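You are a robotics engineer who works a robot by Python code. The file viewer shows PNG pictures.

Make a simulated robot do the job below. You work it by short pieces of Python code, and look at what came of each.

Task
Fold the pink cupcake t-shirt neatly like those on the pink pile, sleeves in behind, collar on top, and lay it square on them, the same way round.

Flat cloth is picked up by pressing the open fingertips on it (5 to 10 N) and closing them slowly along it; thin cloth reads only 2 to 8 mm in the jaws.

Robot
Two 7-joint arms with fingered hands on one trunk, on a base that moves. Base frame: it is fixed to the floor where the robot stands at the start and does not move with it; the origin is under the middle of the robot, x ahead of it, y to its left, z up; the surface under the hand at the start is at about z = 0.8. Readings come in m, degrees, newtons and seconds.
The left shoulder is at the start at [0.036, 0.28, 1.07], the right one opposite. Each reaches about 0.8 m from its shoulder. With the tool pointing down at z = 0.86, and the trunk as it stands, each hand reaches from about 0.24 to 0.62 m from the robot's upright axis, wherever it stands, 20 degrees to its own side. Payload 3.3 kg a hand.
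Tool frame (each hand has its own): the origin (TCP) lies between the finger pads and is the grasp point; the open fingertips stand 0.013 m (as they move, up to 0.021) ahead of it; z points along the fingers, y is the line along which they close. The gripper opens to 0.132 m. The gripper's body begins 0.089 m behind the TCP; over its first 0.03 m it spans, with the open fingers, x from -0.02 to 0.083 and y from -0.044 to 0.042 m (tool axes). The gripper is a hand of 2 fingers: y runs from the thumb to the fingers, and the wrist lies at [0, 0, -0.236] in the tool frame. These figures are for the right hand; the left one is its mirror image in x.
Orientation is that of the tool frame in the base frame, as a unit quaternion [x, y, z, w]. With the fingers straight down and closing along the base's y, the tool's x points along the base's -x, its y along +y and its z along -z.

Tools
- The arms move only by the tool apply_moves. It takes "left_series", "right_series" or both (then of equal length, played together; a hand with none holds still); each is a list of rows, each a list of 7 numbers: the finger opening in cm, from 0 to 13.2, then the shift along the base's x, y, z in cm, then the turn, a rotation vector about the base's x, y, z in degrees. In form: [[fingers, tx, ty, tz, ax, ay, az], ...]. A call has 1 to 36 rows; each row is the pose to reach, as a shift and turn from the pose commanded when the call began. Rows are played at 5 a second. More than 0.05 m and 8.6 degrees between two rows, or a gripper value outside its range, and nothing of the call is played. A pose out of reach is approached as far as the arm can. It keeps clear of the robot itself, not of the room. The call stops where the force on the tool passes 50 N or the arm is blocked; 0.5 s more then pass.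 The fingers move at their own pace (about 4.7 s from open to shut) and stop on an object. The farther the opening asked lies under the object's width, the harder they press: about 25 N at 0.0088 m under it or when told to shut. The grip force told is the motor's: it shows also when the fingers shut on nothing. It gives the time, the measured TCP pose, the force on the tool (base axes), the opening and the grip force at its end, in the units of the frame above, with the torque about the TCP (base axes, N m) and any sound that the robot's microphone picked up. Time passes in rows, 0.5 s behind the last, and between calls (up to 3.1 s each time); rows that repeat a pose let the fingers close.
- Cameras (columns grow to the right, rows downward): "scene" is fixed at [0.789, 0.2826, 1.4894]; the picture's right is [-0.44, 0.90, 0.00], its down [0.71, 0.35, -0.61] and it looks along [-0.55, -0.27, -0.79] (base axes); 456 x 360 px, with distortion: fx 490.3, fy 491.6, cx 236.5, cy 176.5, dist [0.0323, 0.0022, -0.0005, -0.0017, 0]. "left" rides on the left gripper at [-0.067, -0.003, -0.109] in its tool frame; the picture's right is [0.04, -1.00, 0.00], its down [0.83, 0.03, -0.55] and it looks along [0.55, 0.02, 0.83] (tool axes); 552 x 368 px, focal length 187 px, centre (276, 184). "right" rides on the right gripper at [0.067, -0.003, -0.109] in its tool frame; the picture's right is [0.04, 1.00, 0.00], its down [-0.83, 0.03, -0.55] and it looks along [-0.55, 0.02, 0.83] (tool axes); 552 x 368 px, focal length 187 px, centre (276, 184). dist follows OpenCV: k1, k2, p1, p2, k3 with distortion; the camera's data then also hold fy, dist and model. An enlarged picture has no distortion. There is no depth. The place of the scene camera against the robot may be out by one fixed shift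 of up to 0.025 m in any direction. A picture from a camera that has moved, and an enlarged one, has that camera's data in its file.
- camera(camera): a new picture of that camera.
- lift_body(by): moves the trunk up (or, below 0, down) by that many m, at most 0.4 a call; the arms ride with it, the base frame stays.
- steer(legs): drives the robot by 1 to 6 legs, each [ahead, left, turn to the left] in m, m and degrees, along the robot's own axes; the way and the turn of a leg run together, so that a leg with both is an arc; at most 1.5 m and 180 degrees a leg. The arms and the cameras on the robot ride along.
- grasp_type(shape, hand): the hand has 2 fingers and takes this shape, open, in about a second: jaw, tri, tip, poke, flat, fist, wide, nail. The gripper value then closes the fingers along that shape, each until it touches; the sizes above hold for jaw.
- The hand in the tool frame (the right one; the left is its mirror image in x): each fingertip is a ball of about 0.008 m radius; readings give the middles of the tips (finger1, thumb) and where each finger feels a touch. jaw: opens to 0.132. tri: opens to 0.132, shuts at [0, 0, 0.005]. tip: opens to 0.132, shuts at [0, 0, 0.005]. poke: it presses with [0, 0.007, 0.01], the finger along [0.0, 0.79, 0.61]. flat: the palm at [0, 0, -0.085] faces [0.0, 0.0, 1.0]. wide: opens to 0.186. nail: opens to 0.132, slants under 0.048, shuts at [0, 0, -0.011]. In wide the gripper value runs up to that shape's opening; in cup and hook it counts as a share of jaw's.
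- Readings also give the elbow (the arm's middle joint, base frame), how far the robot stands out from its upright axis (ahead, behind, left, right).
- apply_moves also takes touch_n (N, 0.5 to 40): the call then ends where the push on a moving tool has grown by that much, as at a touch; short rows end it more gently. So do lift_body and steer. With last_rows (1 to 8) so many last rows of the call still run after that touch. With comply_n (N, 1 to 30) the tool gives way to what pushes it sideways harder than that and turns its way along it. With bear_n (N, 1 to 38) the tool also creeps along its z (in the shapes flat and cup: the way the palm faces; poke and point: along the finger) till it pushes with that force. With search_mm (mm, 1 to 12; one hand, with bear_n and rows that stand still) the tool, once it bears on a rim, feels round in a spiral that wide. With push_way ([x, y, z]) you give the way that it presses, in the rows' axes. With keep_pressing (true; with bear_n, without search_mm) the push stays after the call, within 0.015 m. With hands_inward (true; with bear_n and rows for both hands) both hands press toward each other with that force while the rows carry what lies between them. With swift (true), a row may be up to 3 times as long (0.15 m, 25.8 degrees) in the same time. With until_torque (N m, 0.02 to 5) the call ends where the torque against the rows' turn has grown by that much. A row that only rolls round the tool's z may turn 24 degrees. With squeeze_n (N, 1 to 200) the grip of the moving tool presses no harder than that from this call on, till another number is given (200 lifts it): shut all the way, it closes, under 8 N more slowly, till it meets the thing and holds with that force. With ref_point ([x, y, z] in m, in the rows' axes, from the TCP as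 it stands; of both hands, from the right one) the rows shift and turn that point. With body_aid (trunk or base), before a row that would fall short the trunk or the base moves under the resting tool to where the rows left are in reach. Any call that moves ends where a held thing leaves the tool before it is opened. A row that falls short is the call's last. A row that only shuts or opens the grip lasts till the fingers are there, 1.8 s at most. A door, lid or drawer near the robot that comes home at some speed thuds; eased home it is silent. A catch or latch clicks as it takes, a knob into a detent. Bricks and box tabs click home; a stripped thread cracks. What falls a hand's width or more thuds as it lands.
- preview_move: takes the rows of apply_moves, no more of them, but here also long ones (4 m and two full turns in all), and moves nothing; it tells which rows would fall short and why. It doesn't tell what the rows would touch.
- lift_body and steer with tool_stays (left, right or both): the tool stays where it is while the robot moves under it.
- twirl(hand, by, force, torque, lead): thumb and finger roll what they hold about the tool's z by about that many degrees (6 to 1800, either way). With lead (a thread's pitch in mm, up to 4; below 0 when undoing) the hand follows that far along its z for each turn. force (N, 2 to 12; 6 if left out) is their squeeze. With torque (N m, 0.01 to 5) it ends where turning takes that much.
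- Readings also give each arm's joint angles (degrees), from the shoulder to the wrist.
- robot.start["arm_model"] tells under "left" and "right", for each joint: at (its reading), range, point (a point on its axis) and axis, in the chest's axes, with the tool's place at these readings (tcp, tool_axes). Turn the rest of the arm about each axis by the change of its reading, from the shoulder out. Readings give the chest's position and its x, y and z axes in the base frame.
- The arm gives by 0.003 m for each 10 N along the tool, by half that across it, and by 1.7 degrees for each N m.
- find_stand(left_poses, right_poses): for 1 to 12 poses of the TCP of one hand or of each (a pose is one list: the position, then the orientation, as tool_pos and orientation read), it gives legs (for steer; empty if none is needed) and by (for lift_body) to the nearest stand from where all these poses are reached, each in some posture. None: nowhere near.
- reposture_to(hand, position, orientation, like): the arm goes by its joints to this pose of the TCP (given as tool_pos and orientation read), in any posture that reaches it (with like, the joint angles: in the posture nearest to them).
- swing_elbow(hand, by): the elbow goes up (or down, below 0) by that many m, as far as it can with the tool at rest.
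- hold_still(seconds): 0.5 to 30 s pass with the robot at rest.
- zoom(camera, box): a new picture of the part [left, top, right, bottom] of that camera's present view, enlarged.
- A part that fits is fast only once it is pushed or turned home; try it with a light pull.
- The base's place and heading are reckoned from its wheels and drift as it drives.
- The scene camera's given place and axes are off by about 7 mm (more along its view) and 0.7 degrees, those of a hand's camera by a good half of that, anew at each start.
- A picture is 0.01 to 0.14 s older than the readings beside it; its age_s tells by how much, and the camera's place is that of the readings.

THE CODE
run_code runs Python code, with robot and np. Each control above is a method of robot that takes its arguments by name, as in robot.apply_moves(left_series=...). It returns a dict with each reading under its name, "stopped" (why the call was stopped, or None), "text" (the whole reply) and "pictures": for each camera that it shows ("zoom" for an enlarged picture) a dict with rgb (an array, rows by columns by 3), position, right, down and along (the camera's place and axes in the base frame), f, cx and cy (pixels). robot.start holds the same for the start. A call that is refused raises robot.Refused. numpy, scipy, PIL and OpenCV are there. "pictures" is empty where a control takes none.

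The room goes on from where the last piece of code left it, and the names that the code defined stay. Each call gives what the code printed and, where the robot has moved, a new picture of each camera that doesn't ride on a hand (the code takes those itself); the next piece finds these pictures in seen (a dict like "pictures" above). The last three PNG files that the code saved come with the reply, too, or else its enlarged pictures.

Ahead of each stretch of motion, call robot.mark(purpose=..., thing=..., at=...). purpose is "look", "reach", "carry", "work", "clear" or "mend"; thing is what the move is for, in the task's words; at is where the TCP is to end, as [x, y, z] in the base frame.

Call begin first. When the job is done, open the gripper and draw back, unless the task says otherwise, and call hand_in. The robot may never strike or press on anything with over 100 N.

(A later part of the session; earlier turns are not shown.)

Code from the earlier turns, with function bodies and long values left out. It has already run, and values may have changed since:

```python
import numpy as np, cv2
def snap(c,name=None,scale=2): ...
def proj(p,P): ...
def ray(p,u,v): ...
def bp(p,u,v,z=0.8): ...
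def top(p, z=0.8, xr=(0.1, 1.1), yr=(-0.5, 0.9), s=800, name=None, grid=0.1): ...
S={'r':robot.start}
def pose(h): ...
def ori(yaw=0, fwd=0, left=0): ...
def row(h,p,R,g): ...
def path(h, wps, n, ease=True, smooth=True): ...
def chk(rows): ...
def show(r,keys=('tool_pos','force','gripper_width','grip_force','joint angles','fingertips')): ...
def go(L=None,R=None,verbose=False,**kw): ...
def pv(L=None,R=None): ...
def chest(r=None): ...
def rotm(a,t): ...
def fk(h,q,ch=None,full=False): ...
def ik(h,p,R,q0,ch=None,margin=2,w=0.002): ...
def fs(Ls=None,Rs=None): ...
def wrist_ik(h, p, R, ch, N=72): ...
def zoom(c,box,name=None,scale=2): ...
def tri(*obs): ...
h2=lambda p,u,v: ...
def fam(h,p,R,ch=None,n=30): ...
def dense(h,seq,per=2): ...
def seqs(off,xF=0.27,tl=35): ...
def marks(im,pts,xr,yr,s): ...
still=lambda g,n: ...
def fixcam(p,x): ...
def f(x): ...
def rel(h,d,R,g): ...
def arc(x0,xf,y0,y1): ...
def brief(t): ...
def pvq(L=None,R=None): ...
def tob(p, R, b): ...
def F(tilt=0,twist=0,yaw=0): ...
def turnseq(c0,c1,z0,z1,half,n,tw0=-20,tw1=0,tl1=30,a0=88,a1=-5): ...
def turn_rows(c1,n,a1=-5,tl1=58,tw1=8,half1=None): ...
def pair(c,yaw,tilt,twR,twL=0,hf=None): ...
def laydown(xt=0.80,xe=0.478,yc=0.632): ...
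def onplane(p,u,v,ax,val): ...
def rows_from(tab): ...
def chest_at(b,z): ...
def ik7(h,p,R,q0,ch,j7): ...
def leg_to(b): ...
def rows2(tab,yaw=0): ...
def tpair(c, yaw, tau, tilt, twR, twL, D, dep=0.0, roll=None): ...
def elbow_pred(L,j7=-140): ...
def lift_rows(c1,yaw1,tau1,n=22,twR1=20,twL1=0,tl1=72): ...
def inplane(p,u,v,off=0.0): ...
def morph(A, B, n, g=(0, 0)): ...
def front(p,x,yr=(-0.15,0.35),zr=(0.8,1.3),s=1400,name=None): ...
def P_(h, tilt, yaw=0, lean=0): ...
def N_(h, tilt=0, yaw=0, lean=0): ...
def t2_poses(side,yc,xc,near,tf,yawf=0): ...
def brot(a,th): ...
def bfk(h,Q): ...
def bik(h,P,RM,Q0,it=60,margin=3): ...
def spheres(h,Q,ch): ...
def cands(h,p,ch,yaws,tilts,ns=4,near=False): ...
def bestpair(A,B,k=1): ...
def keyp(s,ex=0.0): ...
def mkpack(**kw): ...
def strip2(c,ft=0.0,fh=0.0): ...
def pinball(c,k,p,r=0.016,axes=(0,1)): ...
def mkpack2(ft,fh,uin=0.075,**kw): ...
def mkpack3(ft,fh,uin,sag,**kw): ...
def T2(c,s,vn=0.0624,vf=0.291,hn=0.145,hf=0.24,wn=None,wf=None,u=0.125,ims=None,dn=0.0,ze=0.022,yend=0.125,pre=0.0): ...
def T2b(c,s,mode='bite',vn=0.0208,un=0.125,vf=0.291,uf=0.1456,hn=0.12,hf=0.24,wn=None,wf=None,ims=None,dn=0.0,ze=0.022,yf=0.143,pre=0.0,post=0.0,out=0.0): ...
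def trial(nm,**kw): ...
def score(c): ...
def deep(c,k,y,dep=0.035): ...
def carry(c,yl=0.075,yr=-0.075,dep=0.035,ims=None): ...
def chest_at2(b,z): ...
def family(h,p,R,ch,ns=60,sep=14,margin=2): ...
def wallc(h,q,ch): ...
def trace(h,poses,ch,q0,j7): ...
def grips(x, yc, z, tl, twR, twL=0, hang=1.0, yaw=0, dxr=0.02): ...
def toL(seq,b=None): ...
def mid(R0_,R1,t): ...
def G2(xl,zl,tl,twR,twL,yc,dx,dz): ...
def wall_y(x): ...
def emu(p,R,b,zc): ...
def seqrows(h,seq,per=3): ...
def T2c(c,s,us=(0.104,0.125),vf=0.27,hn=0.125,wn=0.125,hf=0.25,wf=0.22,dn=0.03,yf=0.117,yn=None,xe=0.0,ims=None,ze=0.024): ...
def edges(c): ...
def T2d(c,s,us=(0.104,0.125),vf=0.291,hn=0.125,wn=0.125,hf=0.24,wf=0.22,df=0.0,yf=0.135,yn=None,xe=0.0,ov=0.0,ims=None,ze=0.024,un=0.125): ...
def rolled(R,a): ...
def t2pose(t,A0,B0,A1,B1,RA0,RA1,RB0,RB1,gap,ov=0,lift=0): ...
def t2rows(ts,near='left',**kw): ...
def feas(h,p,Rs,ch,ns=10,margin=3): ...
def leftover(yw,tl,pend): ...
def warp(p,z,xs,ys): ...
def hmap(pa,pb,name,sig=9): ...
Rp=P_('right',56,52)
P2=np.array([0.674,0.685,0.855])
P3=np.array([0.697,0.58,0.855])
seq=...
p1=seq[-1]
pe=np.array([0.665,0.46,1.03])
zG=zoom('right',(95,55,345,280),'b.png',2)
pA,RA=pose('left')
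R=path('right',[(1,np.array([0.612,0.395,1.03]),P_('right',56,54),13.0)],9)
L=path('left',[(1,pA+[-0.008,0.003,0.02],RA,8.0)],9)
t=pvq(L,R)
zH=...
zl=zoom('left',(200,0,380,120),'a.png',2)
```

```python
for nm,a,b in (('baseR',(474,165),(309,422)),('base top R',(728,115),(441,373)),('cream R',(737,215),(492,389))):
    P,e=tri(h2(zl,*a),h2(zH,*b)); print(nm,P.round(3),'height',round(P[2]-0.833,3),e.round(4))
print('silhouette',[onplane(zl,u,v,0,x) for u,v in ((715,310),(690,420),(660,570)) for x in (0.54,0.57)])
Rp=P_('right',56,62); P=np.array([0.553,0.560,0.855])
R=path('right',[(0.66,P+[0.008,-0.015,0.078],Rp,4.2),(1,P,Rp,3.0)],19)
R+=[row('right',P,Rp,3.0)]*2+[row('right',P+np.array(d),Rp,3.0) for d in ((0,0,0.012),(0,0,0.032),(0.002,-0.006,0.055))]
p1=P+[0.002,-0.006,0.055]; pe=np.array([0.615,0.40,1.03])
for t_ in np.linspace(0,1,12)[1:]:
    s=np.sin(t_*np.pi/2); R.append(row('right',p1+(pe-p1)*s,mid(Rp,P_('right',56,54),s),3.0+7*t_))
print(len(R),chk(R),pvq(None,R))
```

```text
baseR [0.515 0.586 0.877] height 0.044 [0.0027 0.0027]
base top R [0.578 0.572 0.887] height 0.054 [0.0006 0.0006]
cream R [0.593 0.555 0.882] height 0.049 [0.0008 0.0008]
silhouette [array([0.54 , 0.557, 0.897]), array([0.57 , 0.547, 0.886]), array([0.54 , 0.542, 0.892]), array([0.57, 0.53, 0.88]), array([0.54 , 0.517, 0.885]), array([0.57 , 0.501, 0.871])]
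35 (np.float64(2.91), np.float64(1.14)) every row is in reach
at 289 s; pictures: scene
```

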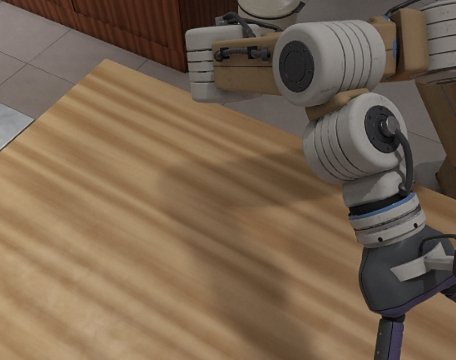

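```python
Rp=P_('right',52,60); P=np.array([0.556,0.574,0.855]); Q=P+[0,-0.022,0]
R=path('right',[(0.66,P+[0.008,-0.012,0.078],Rp,4.0),(1,P,Rp,3.0)],18)
R+=[row('right',P+(Q-P)*s,Rp,3.0) for s in (0.1,0.35,0.65,0.9,1)]+[row('right',Q+np.array(d),Rp,3.0) for d in ((0,0,0.012),(0,0,0.032),(0.002,-0.006,0.055))]
p1=Q+[0.002,-0.006,0.055]; pe=np.array([0.612,0.395,1.03])
for t_ in np.linspace(0,1,11)[1:]:
    s=np.sin(t_*np.pi/2); R.append(row('right',p1+(pe-p1)*s,mid(Rp,P_('right',56,54),s),3.0+8*t_))
t=pvq(None,R); print(len(R),chk(R),t)
if 'short' not in t and chk(R)[0]<5:
    robot.mark(purpose='work',thing='pink cupcake t-shirt (pat the fold flat)',at=[float(x) for x in Q])
    go(None,R); zl=zoom('left',(200,0,380,120),'l.png',2); zI=zoom('right',(100,35,350,245),'b.png',2); im=top(zI,0.865,(0.42,0.88),(0.40,0.84),1700,'a.png',0.05)
```

```text
36 (np.float64(3.13), np.float64(1.13)) every row is in reach
t 296.7 stopped None
left {'tool_pos': [0.412, 0.5262, 0.9145], 'force': [0.0, -0.5, -2.1], 'gripper_width': 0.0792, 'grip_force': 0.0, 'joint angles': [74.3, -14.6, -68.8, 105.0, -73.2, -61.6, -55.8], 'fingertips': [[0.0003, 0.0479, 0.0051], [0.0001, -0.0481, 0.0045]]} z-axis [ 0.81 -0.3  -0.5 ]
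right {'tool_pos': [0.612, 0.3952, 1.0297], 'force': [2.3, 0.1, 0.5], 'gripper_width': 0.1086, 'grip_force': 0.0, 'joint angles': [144.4, 91.1, -102.6, 120.9, -67.4, 7.1, -163.7], 'fingertips': [[0.0003, 0.0634, 0.0057], [-0.0001, -0.0639, 0.0043]]} z-axis [ 0.49  0.67 -0.56]
at 297 s; pictures: scene, l.png, b.png, a.png
```

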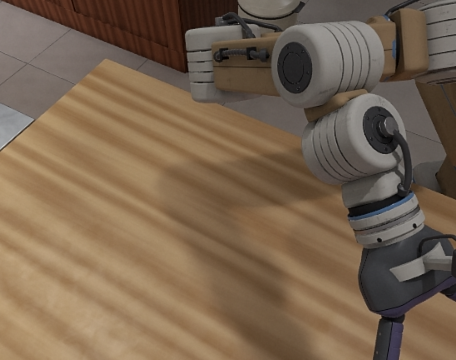

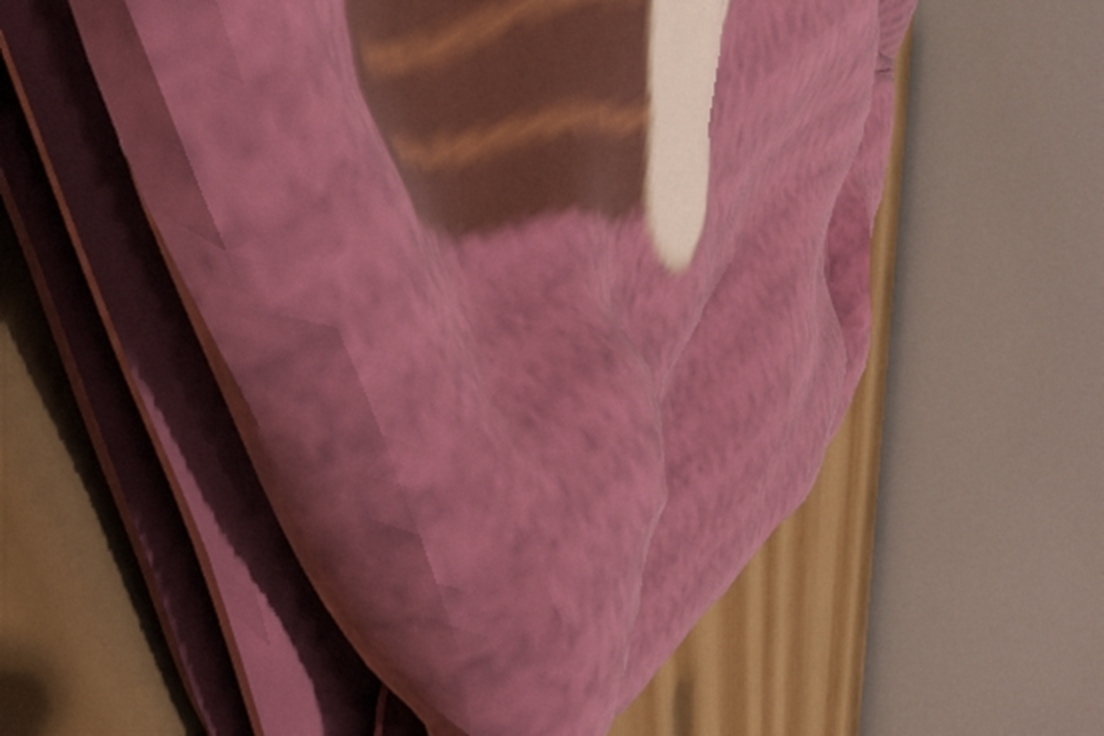

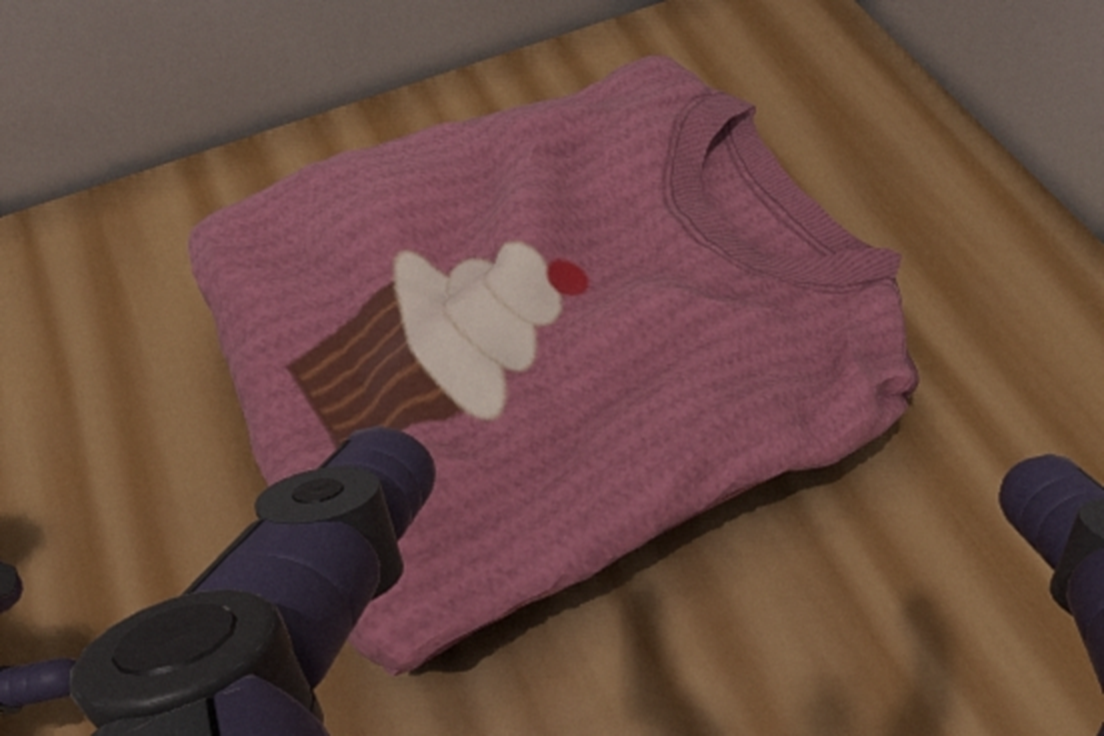

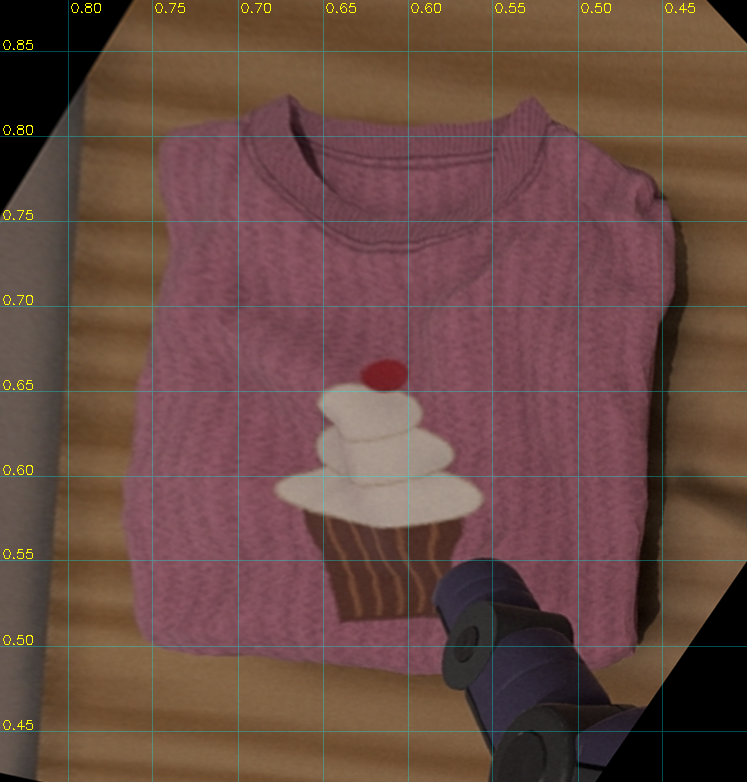

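```python
for nm,a,b in (('base top R',(645,220),(462,411)),('cream R',(680,272),(493,419))):
    P,e=tri(h2(zl,*a),h2(zI,*b)); print(nm,P.round(3),'height',round(P[2]-0.833,3),e.round(4))
robot.mark(purpose='clear',thing='pink cupcake t-shirt',at=[0.53,0.34,1.03])
r=robot.steer(legs=[[-0.10,0,0]]); S['r']=r; show(r); print(r['robot x, y, heading'],r['left_elbow'])
pr=snap('right','r.png',2); zJ=zoom('right',(160,10,400,190),'b.png',2); pl=snap('left','l.png',2)
Z,q=hmap(zI,zJ,'a.png',sig=8)
```

```text
base top R [0.575 0.56  0.873] height 0.04 [0.0011 0.0011]
cream R [0.585 0.549 0.874] height 0.041 [0.0003 0.0003]
t 298.2 stopped None
left {'tool_pos': [0.3281, 0.4715, 0.9148], 'force': [0.0, -0.4, -1.3], 'gripper_width': 0.0792, 'grip_force': 0.1, 'joint angles': [74.3, -14.6, -68.8, 105.0, -73.2, -61.6, -55.7], 'fingertips': [[0.0003, 0.0479, 0.0051], [0.0001, -0.0481, 0.0045]]} z-axis [ 0.81 -0.3  -0.5 ]
right {'tool_pos': [0.5278, 0.3404, 1.0298], 'force': [2.1, 0.0, 0.4], 'gripper_width': 0.1109, 'grip_force': 0.1, 'joint angles': [144.4, 91.2, -102.6, 120.9, -67.4, 7.1, -163.6], 'fingertips': [[0.0003, 0.0634, 0.0057], [-0.0002, -0.0622, 0.0045]]} z-axis [ 0.48  0.67 -0.56]
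[-0.0712, 0.4485, 32.8] [0.081, 0.763, 0.992]
     y:  760  735  710  685  660  635  610  585  560  535  510  485  460  435
x 0.835    5   11   -3   11    .    3    .    .    9    .    .    .    .    .
x 0.810    .   65   21   21   17    .    .   15   13   11   15    .    .    .
x 0.785    .   29   31    .   21   15   17   15   13   11   13   13   -3    .
x 0.760   71   71   31   39   43   55    .    .   19   17   13   19   19    .
x 0.735   71    .   37   37   37   33   33   29    .   25   19   17   23    9
x 0.710    .    .   43   33   33   27   23    .   35   27   25   29   19   45
x 0.685    .   71   43   39    .   27   23    .   39   29   31   37   19    .
x 0.660    .   71   35    .   45   43   33    .   39   27   35   39   13   37
x 0.635   29   35   37   33   31   41   45   37   33   27   37   39   13   47
x 0.610    .    .   43   37   29   35   47   41   35   29   31   35   13    .
x 0.585    .   43   43   45   35   37   47   45   37   33   29   31   11   51
x 0.560    .   39   19    7   33   39   43   43   37   41   29   29   27   57
x 0.535   29   37   35   35   11   31    .    .    .    .   37   31   29   59
x 0.510   63   69    .   37   35   31   29   29    .    .    .   37   33   -3
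x 0.485    .   49    .   21   21   19   23   25    .    .    .    .   -1    1
at 298 s; pictures: scene, r.png, b.png, l.png
```

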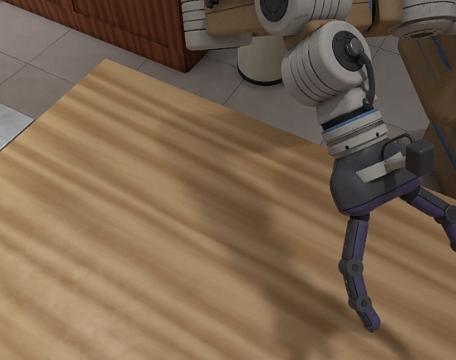

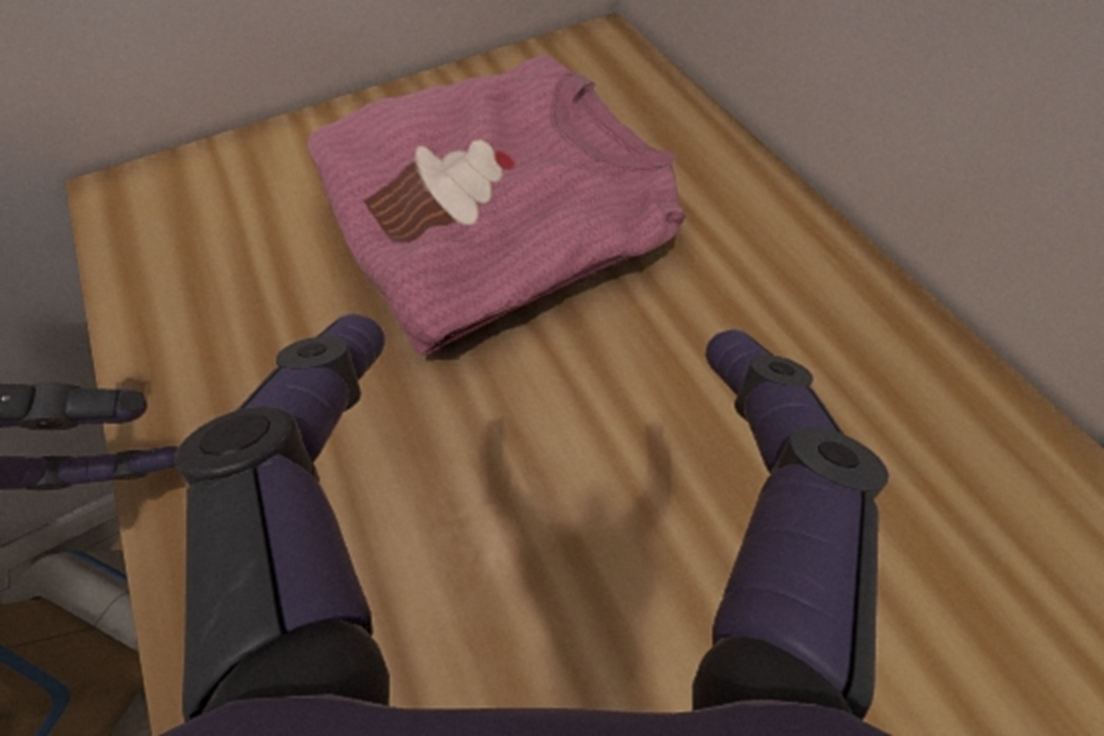

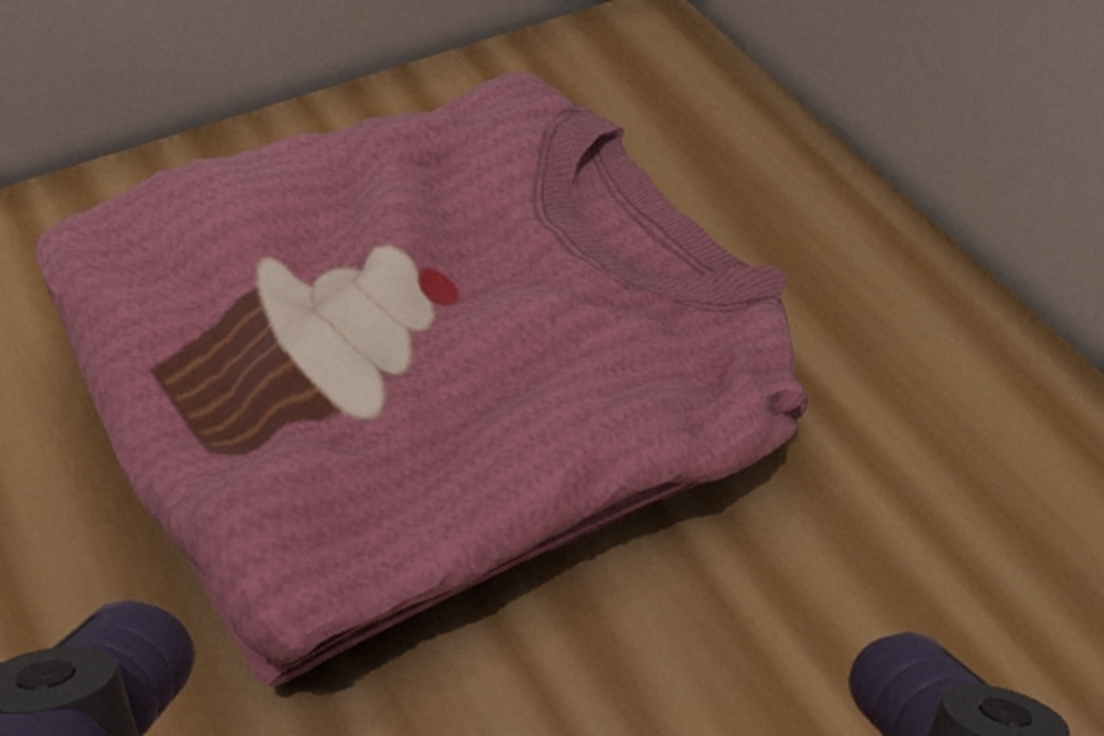

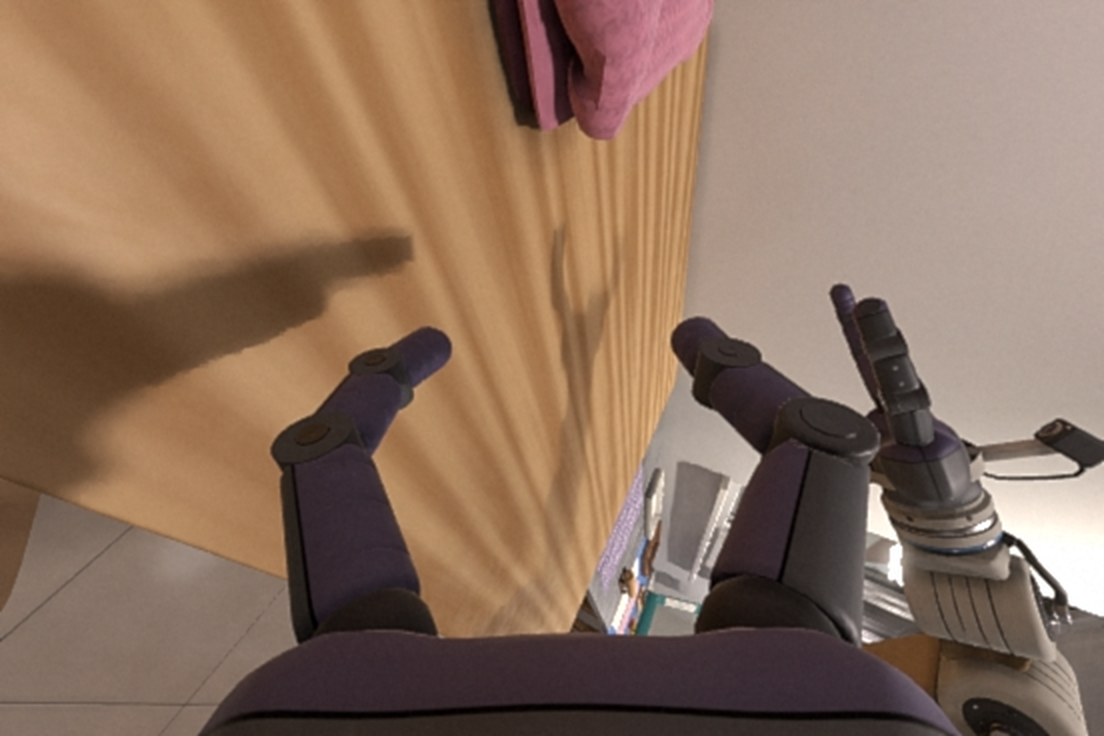

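Request:
hand_in()

```text
Handed in.
```

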